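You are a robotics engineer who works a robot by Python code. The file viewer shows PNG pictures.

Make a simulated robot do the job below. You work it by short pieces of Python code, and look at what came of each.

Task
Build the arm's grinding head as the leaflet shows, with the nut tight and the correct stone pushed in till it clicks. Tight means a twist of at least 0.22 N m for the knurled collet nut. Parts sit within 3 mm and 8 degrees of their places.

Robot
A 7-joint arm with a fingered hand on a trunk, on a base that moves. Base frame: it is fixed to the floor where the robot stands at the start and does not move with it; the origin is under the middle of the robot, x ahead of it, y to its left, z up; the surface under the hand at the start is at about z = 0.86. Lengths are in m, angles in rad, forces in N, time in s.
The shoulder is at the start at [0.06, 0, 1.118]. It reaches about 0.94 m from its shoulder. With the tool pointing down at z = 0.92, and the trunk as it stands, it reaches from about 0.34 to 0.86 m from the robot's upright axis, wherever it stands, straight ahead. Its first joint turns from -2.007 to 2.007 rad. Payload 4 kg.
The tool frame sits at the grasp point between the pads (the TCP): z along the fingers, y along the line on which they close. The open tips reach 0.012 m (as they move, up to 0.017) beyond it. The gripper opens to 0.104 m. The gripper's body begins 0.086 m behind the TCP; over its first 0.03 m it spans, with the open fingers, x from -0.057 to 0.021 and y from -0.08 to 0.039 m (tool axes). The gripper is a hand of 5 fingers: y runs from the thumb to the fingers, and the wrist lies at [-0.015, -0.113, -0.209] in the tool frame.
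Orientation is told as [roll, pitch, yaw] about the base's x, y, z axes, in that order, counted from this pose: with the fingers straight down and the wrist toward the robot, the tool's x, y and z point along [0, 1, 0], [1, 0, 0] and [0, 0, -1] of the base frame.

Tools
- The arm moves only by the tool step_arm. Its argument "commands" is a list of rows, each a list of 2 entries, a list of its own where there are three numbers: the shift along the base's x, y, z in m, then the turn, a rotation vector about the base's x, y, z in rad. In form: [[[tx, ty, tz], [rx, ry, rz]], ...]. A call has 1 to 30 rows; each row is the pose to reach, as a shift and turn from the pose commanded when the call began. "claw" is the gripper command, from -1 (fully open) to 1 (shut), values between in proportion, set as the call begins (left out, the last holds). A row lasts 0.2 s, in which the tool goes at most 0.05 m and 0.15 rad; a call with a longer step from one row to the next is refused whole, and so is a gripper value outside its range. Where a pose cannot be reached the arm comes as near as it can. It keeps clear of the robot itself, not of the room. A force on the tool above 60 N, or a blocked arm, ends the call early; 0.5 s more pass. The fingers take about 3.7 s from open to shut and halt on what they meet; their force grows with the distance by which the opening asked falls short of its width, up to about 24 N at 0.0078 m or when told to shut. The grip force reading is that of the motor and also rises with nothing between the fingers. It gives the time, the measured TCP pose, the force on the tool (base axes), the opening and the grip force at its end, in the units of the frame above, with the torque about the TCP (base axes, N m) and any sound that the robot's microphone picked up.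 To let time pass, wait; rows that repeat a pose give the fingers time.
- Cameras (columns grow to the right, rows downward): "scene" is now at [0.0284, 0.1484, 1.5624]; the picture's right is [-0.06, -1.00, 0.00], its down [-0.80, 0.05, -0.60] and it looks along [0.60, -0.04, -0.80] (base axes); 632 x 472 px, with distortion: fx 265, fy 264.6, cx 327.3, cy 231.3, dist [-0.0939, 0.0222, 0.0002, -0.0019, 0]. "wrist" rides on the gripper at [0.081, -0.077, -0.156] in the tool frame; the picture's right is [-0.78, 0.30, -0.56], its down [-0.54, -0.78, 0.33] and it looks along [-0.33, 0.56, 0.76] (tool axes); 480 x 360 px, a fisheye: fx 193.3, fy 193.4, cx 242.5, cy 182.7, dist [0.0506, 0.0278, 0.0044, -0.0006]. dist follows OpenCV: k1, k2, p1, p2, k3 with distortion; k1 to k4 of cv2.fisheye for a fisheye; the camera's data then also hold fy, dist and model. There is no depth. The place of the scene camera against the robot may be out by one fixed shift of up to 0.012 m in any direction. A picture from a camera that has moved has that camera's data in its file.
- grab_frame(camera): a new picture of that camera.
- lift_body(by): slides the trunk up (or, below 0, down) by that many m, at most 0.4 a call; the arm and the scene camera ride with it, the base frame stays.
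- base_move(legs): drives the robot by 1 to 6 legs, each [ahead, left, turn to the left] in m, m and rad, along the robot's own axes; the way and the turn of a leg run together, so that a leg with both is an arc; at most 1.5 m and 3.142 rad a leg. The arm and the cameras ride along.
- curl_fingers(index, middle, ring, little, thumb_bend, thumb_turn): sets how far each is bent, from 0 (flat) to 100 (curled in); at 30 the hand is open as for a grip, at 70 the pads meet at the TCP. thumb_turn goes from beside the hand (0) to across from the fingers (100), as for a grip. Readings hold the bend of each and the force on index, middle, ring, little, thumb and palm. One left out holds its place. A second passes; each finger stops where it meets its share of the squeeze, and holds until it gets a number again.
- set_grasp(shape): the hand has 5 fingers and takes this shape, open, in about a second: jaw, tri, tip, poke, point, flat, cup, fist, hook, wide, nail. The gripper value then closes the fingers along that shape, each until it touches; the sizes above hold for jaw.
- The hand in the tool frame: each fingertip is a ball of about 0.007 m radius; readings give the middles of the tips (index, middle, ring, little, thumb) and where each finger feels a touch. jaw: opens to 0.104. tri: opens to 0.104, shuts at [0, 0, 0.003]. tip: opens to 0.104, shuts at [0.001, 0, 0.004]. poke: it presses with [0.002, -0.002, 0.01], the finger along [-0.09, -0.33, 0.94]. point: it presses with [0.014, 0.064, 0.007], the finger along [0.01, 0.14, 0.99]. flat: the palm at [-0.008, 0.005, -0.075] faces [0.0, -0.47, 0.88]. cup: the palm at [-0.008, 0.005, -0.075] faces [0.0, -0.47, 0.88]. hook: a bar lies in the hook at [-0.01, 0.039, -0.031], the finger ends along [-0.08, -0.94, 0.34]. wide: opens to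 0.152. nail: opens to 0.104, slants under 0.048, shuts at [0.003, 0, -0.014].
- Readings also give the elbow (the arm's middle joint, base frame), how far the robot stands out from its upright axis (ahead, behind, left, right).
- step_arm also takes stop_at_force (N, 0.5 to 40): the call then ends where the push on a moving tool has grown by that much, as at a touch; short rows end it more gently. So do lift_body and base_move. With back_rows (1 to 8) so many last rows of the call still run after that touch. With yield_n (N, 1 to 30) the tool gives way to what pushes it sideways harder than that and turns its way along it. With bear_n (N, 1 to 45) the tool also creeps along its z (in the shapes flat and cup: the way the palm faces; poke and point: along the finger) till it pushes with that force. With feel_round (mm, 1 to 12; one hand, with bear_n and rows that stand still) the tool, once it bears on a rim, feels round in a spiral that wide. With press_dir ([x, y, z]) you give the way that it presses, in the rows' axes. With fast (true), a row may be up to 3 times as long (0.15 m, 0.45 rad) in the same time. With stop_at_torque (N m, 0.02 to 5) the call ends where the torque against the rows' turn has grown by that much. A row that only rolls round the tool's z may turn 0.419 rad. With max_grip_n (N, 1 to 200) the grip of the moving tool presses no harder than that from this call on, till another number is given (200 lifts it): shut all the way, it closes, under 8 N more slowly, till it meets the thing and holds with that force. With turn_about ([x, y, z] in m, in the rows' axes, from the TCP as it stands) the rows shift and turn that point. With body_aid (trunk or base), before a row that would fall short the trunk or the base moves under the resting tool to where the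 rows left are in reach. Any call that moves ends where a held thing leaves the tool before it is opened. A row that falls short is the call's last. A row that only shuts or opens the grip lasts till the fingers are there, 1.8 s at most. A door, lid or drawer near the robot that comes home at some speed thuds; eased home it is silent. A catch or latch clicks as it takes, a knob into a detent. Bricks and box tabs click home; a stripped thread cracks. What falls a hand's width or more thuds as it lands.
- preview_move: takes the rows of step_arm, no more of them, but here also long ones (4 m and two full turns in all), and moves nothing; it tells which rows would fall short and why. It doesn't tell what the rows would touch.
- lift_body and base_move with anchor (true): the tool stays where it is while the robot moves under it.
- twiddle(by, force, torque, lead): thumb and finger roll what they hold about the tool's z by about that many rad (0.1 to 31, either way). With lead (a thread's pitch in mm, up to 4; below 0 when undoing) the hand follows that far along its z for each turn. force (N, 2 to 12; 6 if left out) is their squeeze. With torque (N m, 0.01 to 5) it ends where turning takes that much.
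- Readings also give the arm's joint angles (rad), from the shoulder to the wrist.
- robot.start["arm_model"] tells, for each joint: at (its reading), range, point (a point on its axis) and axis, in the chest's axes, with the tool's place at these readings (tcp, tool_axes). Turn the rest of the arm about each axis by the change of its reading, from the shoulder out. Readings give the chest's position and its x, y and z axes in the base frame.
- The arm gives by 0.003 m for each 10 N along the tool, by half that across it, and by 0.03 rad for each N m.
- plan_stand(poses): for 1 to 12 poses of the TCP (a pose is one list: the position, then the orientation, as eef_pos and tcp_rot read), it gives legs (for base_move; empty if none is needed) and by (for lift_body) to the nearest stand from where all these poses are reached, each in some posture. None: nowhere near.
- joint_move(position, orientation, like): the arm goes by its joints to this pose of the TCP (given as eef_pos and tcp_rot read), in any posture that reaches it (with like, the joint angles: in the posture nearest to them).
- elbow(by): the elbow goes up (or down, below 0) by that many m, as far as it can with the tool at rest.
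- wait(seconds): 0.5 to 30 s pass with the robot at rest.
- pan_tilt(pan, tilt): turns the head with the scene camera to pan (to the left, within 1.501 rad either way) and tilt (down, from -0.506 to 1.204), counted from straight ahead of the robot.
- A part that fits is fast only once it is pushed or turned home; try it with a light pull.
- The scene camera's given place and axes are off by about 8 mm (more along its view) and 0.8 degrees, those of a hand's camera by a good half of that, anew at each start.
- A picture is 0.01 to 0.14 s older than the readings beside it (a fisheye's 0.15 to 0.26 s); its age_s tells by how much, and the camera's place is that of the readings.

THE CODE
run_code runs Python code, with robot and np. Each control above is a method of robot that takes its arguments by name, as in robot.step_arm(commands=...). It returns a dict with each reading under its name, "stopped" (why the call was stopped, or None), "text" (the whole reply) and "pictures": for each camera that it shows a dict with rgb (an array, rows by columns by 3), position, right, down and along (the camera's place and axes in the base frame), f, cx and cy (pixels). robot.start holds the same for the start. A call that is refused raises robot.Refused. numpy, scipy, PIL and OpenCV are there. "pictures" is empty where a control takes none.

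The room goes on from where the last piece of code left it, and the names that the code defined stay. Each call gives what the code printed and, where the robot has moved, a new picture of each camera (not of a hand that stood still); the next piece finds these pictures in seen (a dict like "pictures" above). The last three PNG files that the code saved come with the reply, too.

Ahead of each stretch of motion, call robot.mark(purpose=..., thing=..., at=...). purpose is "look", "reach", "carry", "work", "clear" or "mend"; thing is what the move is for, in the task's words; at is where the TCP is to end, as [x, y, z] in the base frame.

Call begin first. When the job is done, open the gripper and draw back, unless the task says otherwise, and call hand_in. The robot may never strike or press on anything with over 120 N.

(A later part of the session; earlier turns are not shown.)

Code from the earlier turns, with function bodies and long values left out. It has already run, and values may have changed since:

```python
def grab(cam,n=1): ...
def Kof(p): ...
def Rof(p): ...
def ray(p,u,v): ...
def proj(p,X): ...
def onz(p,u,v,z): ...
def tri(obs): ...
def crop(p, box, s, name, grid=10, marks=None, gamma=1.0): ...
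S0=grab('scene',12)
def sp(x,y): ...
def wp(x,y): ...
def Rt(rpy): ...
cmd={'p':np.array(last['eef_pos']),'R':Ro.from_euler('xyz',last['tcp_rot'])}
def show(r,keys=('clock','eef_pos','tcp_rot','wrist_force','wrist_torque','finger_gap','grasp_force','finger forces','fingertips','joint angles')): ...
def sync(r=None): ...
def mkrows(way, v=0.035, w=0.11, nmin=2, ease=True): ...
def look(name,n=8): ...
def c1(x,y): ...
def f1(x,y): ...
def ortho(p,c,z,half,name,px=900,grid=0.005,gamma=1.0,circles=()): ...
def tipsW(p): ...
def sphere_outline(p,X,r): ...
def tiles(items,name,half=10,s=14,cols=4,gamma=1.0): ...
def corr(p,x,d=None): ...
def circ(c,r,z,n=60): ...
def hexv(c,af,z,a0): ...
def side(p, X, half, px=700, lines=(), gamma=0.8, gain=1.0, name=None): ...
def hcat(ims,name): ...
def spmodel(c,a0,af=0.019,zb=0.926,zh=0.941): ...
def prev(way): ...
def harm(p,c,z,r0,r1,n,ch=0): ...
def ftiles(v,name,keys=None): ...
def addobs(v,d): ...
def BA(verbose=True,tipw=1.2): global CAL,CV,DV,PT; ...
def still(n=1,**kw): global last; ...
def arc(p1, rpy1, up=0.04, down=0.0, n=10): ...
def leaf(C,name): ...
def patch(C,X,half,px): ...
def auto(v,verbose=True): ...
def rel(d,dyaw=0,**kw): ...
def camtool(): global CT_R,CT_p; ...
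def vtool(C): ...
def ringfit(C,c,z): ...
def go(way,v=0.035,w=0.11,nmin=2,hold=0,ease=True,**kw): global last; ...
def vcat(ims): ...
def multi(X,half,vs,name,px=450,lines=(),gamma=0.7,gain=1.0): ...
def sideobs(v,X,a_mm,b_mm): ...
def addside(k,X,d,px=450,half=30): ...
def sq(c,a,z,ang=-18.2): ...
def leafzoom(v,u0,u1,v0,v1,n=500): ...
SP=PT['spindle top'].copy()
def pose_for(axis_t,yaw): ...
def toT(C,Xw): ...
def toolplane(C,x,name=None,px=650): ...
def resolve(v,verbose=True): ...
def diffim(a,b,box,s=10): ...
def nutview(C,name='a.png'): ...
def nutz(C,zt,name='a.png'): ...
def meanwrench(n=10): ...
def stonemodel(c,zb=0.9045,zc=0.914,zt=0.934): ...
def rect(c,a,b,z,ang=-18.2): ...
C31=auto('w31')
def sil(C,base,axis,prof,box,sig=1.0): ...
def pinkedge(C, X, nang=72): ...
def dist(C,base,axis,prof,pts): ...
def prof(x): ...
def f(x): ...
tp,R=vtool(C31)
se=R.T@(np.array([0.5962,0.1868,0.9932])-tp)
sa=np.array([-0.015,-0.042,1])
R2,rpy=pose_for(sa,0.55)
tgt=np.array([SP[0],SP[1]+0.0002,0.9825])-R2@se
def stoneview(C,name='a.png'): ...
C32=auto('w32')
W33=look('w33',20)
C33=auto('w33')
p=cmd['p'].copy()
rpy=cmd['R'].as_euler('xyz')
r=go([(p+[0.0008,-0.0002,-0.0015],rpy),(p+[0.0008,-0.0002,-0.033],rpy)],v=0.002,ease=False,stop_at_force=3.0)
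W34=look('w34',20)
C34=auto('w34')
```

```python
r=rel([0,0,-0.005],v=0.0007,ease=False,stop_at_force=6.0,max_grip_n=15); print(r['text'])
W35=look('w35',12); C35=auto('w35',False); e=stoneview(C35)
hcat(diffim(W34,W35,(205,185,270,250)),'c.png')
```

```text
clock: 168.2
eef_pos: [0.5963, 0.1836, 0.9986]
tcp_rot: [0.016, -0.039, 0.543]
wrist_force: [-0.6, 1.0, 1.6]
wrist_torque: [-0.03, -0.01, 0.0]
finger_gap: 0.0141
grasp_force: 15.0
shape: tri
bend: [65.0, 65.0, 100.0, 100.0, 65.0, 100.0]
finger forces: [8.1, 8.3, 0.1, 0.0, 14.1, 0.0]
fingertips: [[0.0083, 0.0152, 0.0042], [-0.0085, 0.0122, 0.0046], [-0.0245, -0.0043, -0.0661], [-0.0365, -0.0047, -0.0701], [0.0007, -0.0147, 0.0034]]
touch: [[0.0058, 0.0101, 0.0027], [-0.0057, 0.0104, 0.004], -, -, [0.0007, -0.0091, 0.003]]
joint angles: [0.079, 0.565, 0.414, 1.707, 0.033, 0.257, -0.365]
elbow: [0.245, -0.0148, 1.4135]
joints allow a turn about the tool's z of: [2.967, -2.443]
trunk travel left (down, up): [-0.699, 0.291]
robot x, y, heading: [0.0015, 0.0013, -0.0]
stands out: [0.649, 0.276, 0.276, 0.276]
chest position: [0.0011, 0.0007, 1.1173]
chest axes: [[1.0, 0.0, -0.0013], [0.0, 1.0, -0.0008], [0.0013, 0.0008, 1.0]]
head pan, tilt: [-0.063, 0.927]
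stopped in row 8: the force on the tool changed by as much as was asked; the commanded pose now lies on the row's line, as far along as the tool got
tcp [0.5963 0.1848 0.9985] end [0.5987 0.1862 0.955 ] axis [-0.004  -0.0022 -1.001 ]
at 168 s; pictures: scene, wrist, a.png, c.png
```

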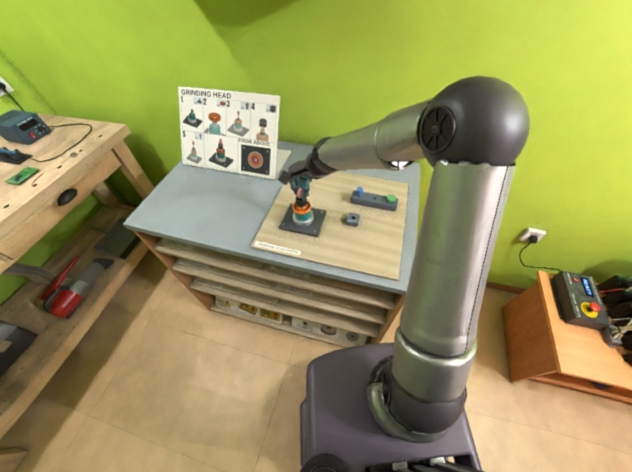

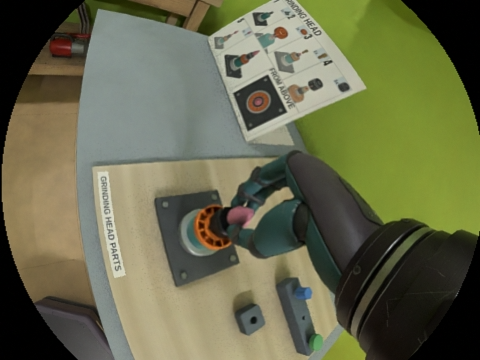

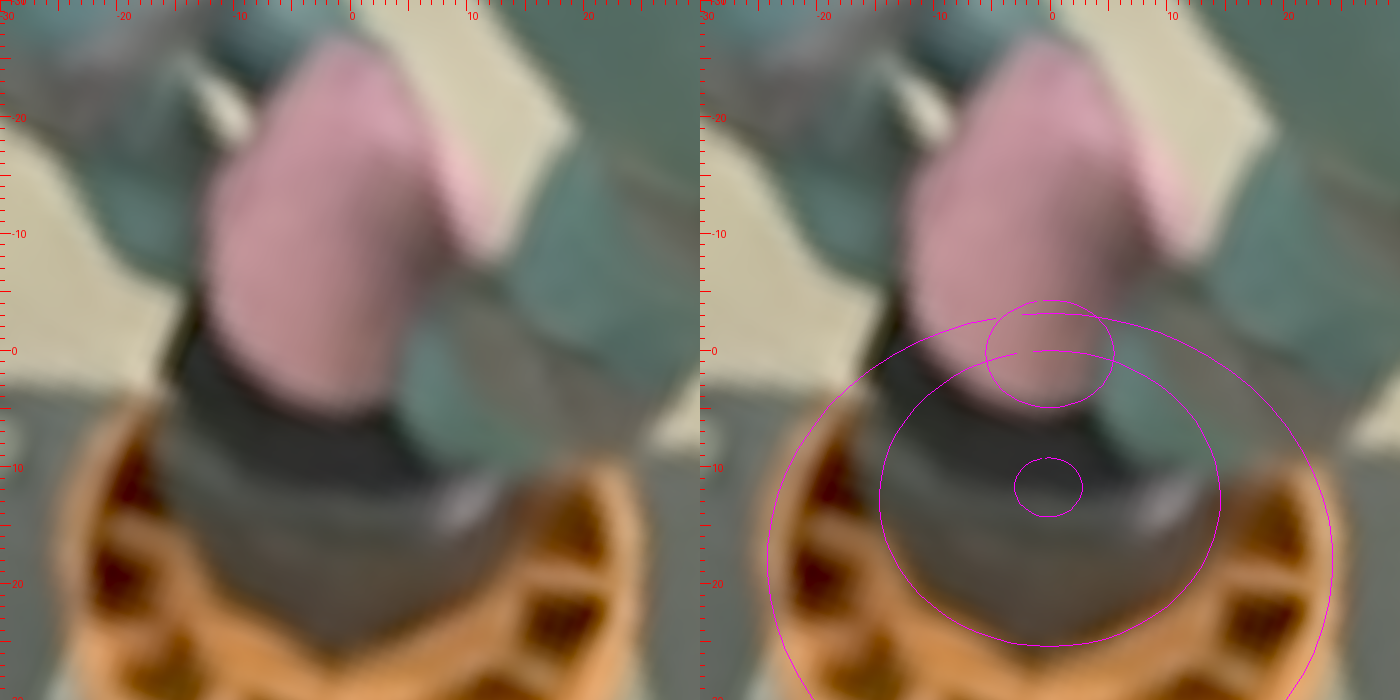

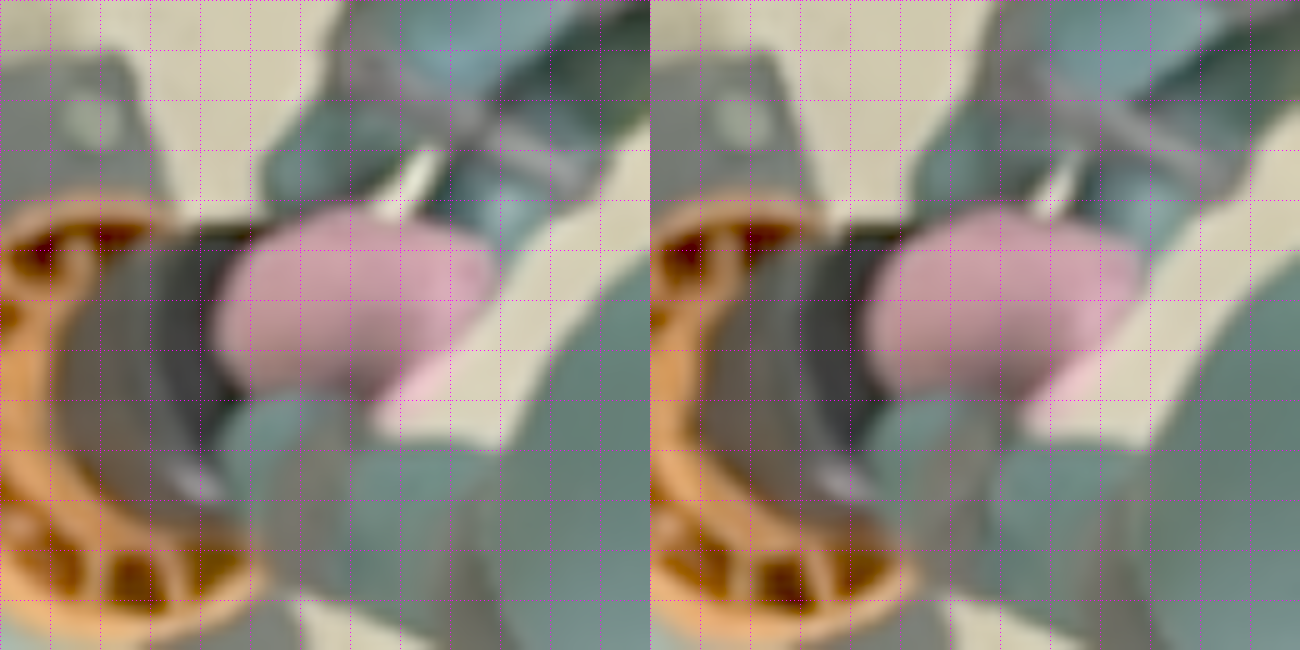

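```python
r=rel([0,0,0.0014],v=0.0005,ease=False,hold=3); print(r['text'])
W36=look('w36',12); C36=auto('w36',False); e=stoneview(C36)
hcat(diffim(W35,W36,(205,185,270,250)),'c.png')
```

```text
clock: 169.9
eef_pos: [0.5961, 0.1831, 0.9991]
tcp_rot: [0.016, -0.039, 0.543]
wrist_force: [0.0, -0.3, -3.7]
mean force: [0.06, -0.32, -2.37]
wrist_torque: [0.0, 0.03, -0.01]
finger_gap: 0.0138
grasp_force: 14.8
shape: tri
bend: [64.0, 65.0, 100.0, 100.0, 65.0, 100.0]
finger forces: [5.9, 7.3, 0.0, 0.0, 13.0, 0.0]
fingertips: [[0.0098, 0.015, 0.0025], [-0.0081, 0.0144, 0.0043], [-0.0245, -0.0043, -0.0661], [-0.0365, -0.0047, -0.0701], [0.0007, -0.0147, 0.0034]]
touch: [[0.007, 0.011, 0.0035], [-0.0067, 0.0096, 0.004], -, -, [0.0001, -0.0088, 0.0028]]
joint angles: [0.079, 0.562, 0.414, 1.71, 0.035, 0.255, -0.365]
elbow: [0.2471, -0.0155, 1.4141]
joints allow a turn about the tool's z of: [2.967, -2.443]
trunk travel left (down, up): [-0.699, 0.291]
robot x, y, heading: [0.0015, 0.0013, -0.0]
stands out: [0.648, 0.276, 0.276, 0.276]
chest position: [0.0017, 0.0007, 1.1173]
chest axes: [[1.0, -0.0001, -0.0018], [0.0001, 1.0, -0.0009], [0.0018, 0.0009, 1.0]]
head pan, tilt: [-0.063, 0.927]
tcp [0.5958 0.1843 0.9989] end [0.5982 0.1857 0.9554] axis [-0.0038 -0.0026 -1.001 ]
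at 170 s; pictures: scene, wrist, a.png, c.png
```

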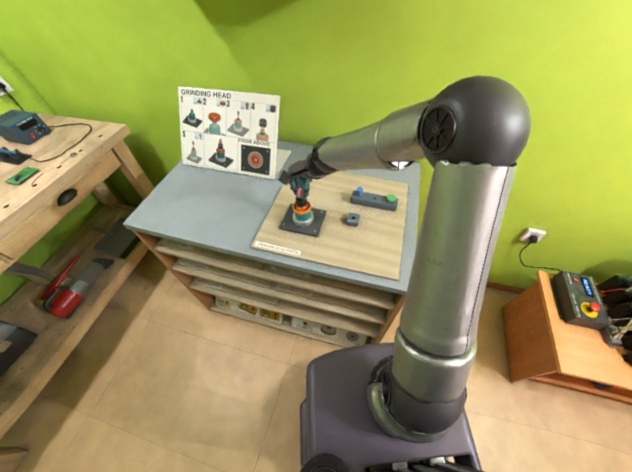

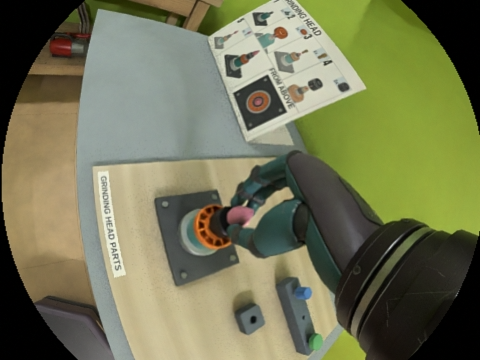

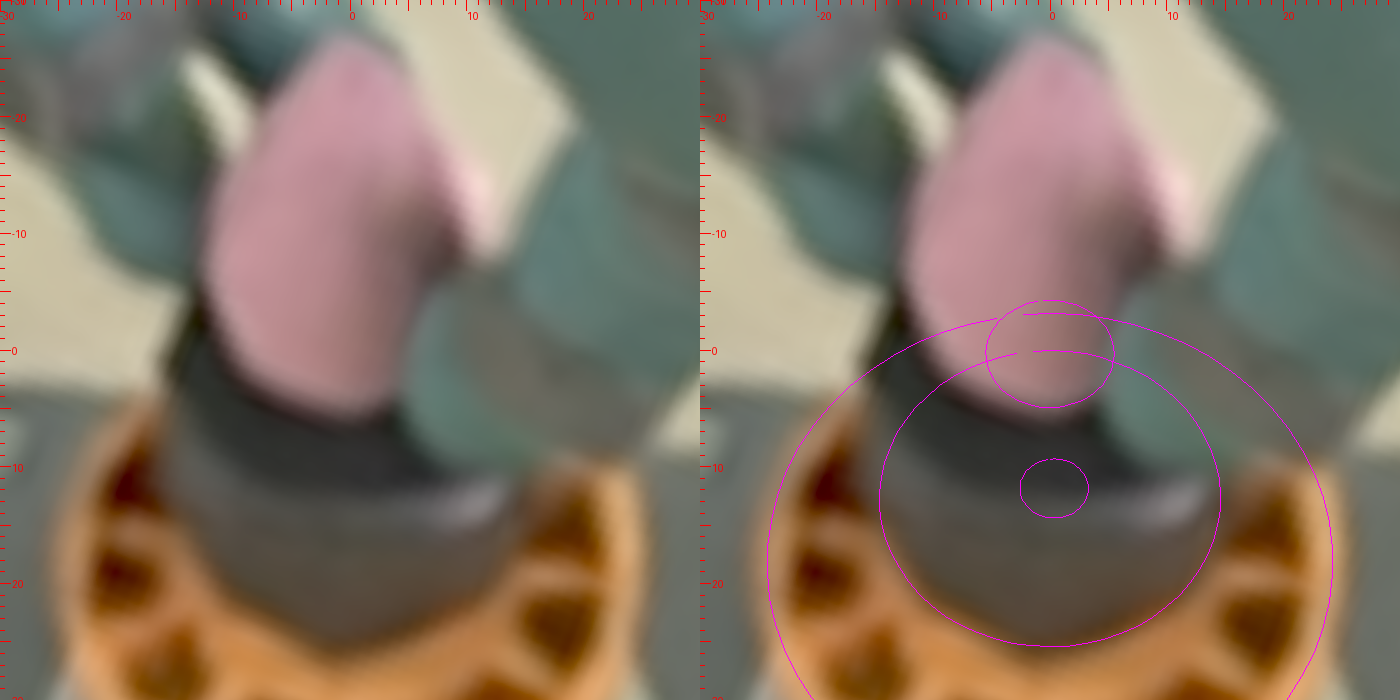

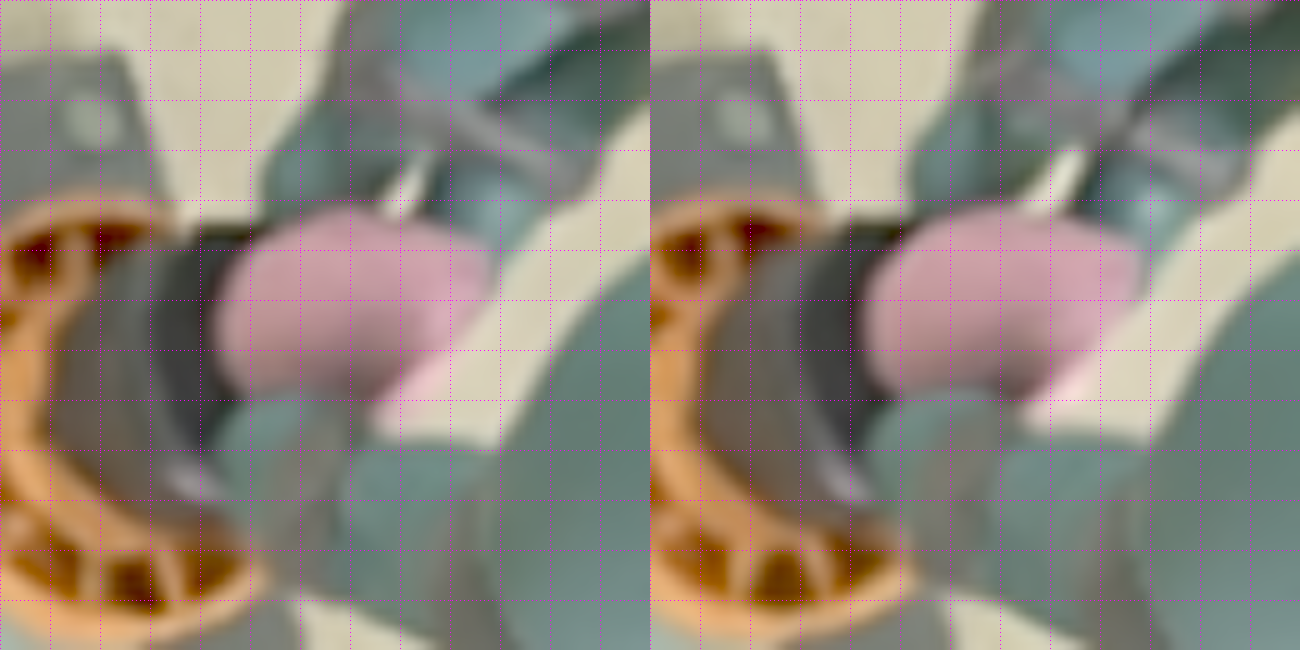

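```python
robot.mark(purpose='clear',thing='pink stone',at=[0.48,0.07,1.08])
p=cmd['p'].copy(); cmd['p']=p+[0,0,0.04]
rows2,pe,qe=mkrows(arc([0.48,0.07,1.08],[0,0,0.45],up=0.05,down=0.0),v=0.03,w=0.09)
rows=[[[0,0,z],[0,0,0]] for z in (-0.0008,-0.0008,-0.0008,-0.0008,0.002,0.010,0.023,0.04)]+[[(np.array(a)+[0,0,0.04]).tolist(),b] for a,b in rows2]
last=r=robot.step_arm(commands=rows,claw=-1); cmd['p']=pe; cmd['R']=qe; print(r['text'])
W37=look('w37',20); C37=auto('w37')
L=stonemodel(SP,0.988,0.998,1.017)+[circ(SP,0.0275,0.945),circ(SP,0.016,0.9555)]
S37=grab('scene',16); CS=corr(S37,CAL)
hcat([side(C37,[SP[0],SP[1],0.955],0.07,px=500),side(C37,[SP[0],SP[1],0.955],0.07,px=500,lines=L),side(CS,[SP[0],SP[1],0.955],0.07,px=500)],'a.png')
hcat([leafzoom('w6',400,720,580,900,600),side(C37,[SP[0],SP[1],0.945],0.08,px=600)],'b.png')
hcat(diffim(S0,S37,(270,175,410,265),5),'c.png')
```

```text
clock: 175.6
eef_pos: [0.4818, 0.0713, 1.0798]
tcp_rot: [-0.002, -0.004, 0.443]
wrist_force: [-0.6, 0.4, 0.0]
wrist_torque: [0.03, 0.01, 0.03]
finger_gap: 0.0975
grasp_force: 0.0
shape: tri
bend: [30.0, 30.0, 95.0, 96.0, 34.0, 97.0]
finger forces: [0.0, 0.0, 0.0, 0.1, 0.0, 0.0]
fingertips: [[0.0088, 0.0578, 0.0026], [-0.0078, 0.0593, 0.0042], [-0.0244, -0.0075, -0.0556], [-0.037, -0.0091, -0.0606], [0.0002, -0.0591, 0.0019]]
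joint angles: [0.539, 0.075, 0.583, 2.042, 0.459, 0.473, -0.764]
elbow: [0.0805, -0.0149, 1.4699]
joints allow a turn about the tool's z of: [0.175, -3.142]
trunk travel left (down, up): [-0.699, 0.291]
robot x, y, heading: [0.0015, 0.0013, -0.0]
stands out: [0.558, 0.276, 0.276, 0.276]
chest position: [0.0016, 0.001, 1.1201]
chest axes: [[1.0, 0.0, -0.0008], [0.0, 1.0, -0.0006], [0.0008, 0.0006, 1.0]]
head pan, tilt: [-0.063, 0.927]
w37 d [ 0.0011 -0.0004  0.001  -0.0002 -0.0002  0.0002] {'lab1': [0.1, -0.1], 'lab2': [-0.0, -0.1], 'lab3': [0.1, -0.0], 'lab4': [-0.2, -0.0], 'bFL': [0.0, -0.0], 'bFR': [0.1, 0.2], 'bBL': [-0.6, -0.1], 'scr FL': [0.1, 0.3], 'scr FR': [0.2, 0.1], 'scr BR': [-0.0, -0.2]}
at 180 s; pictures: scene, wrist, a.png, b.png, c.png
```

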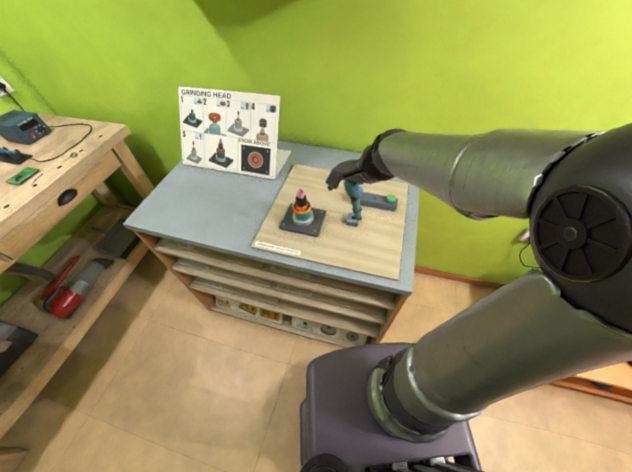

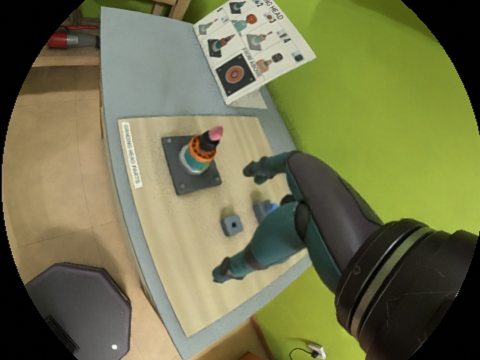

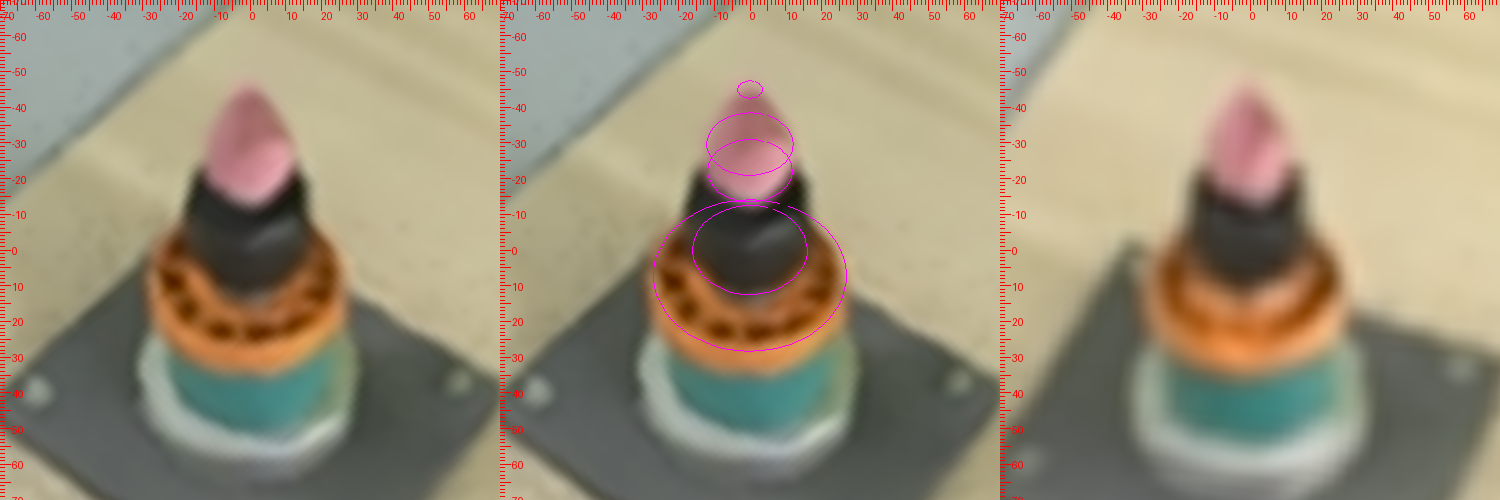

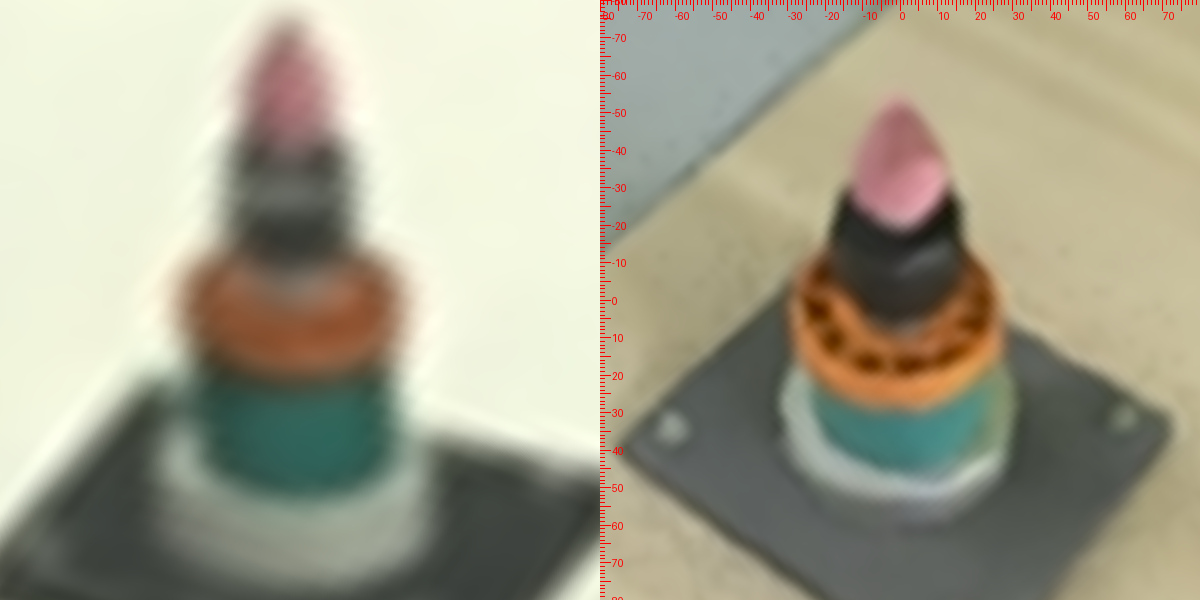

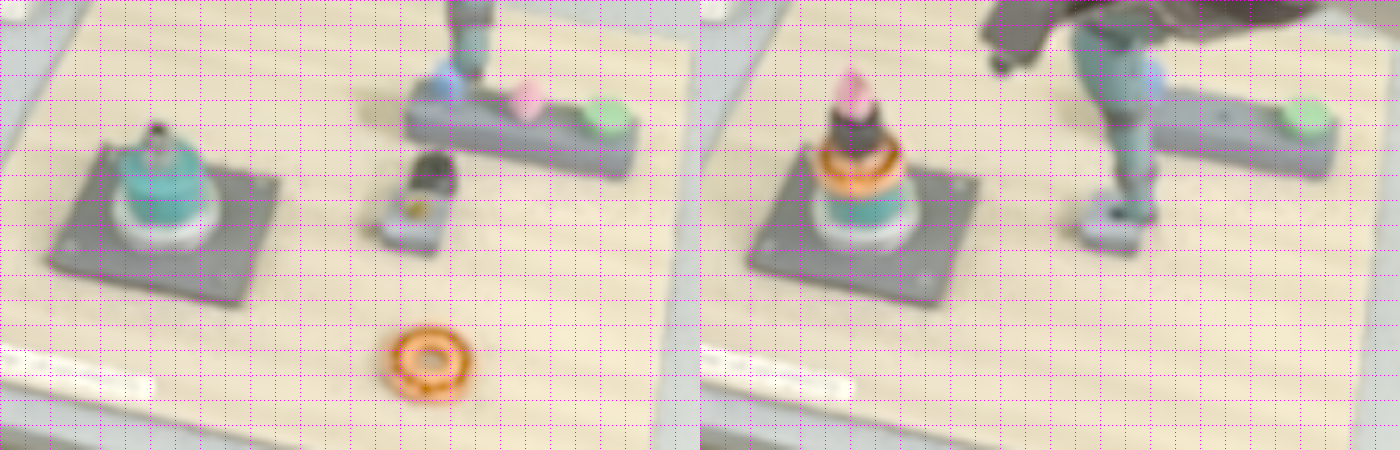

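Request:
hand_in()

```text
Handed in.
```

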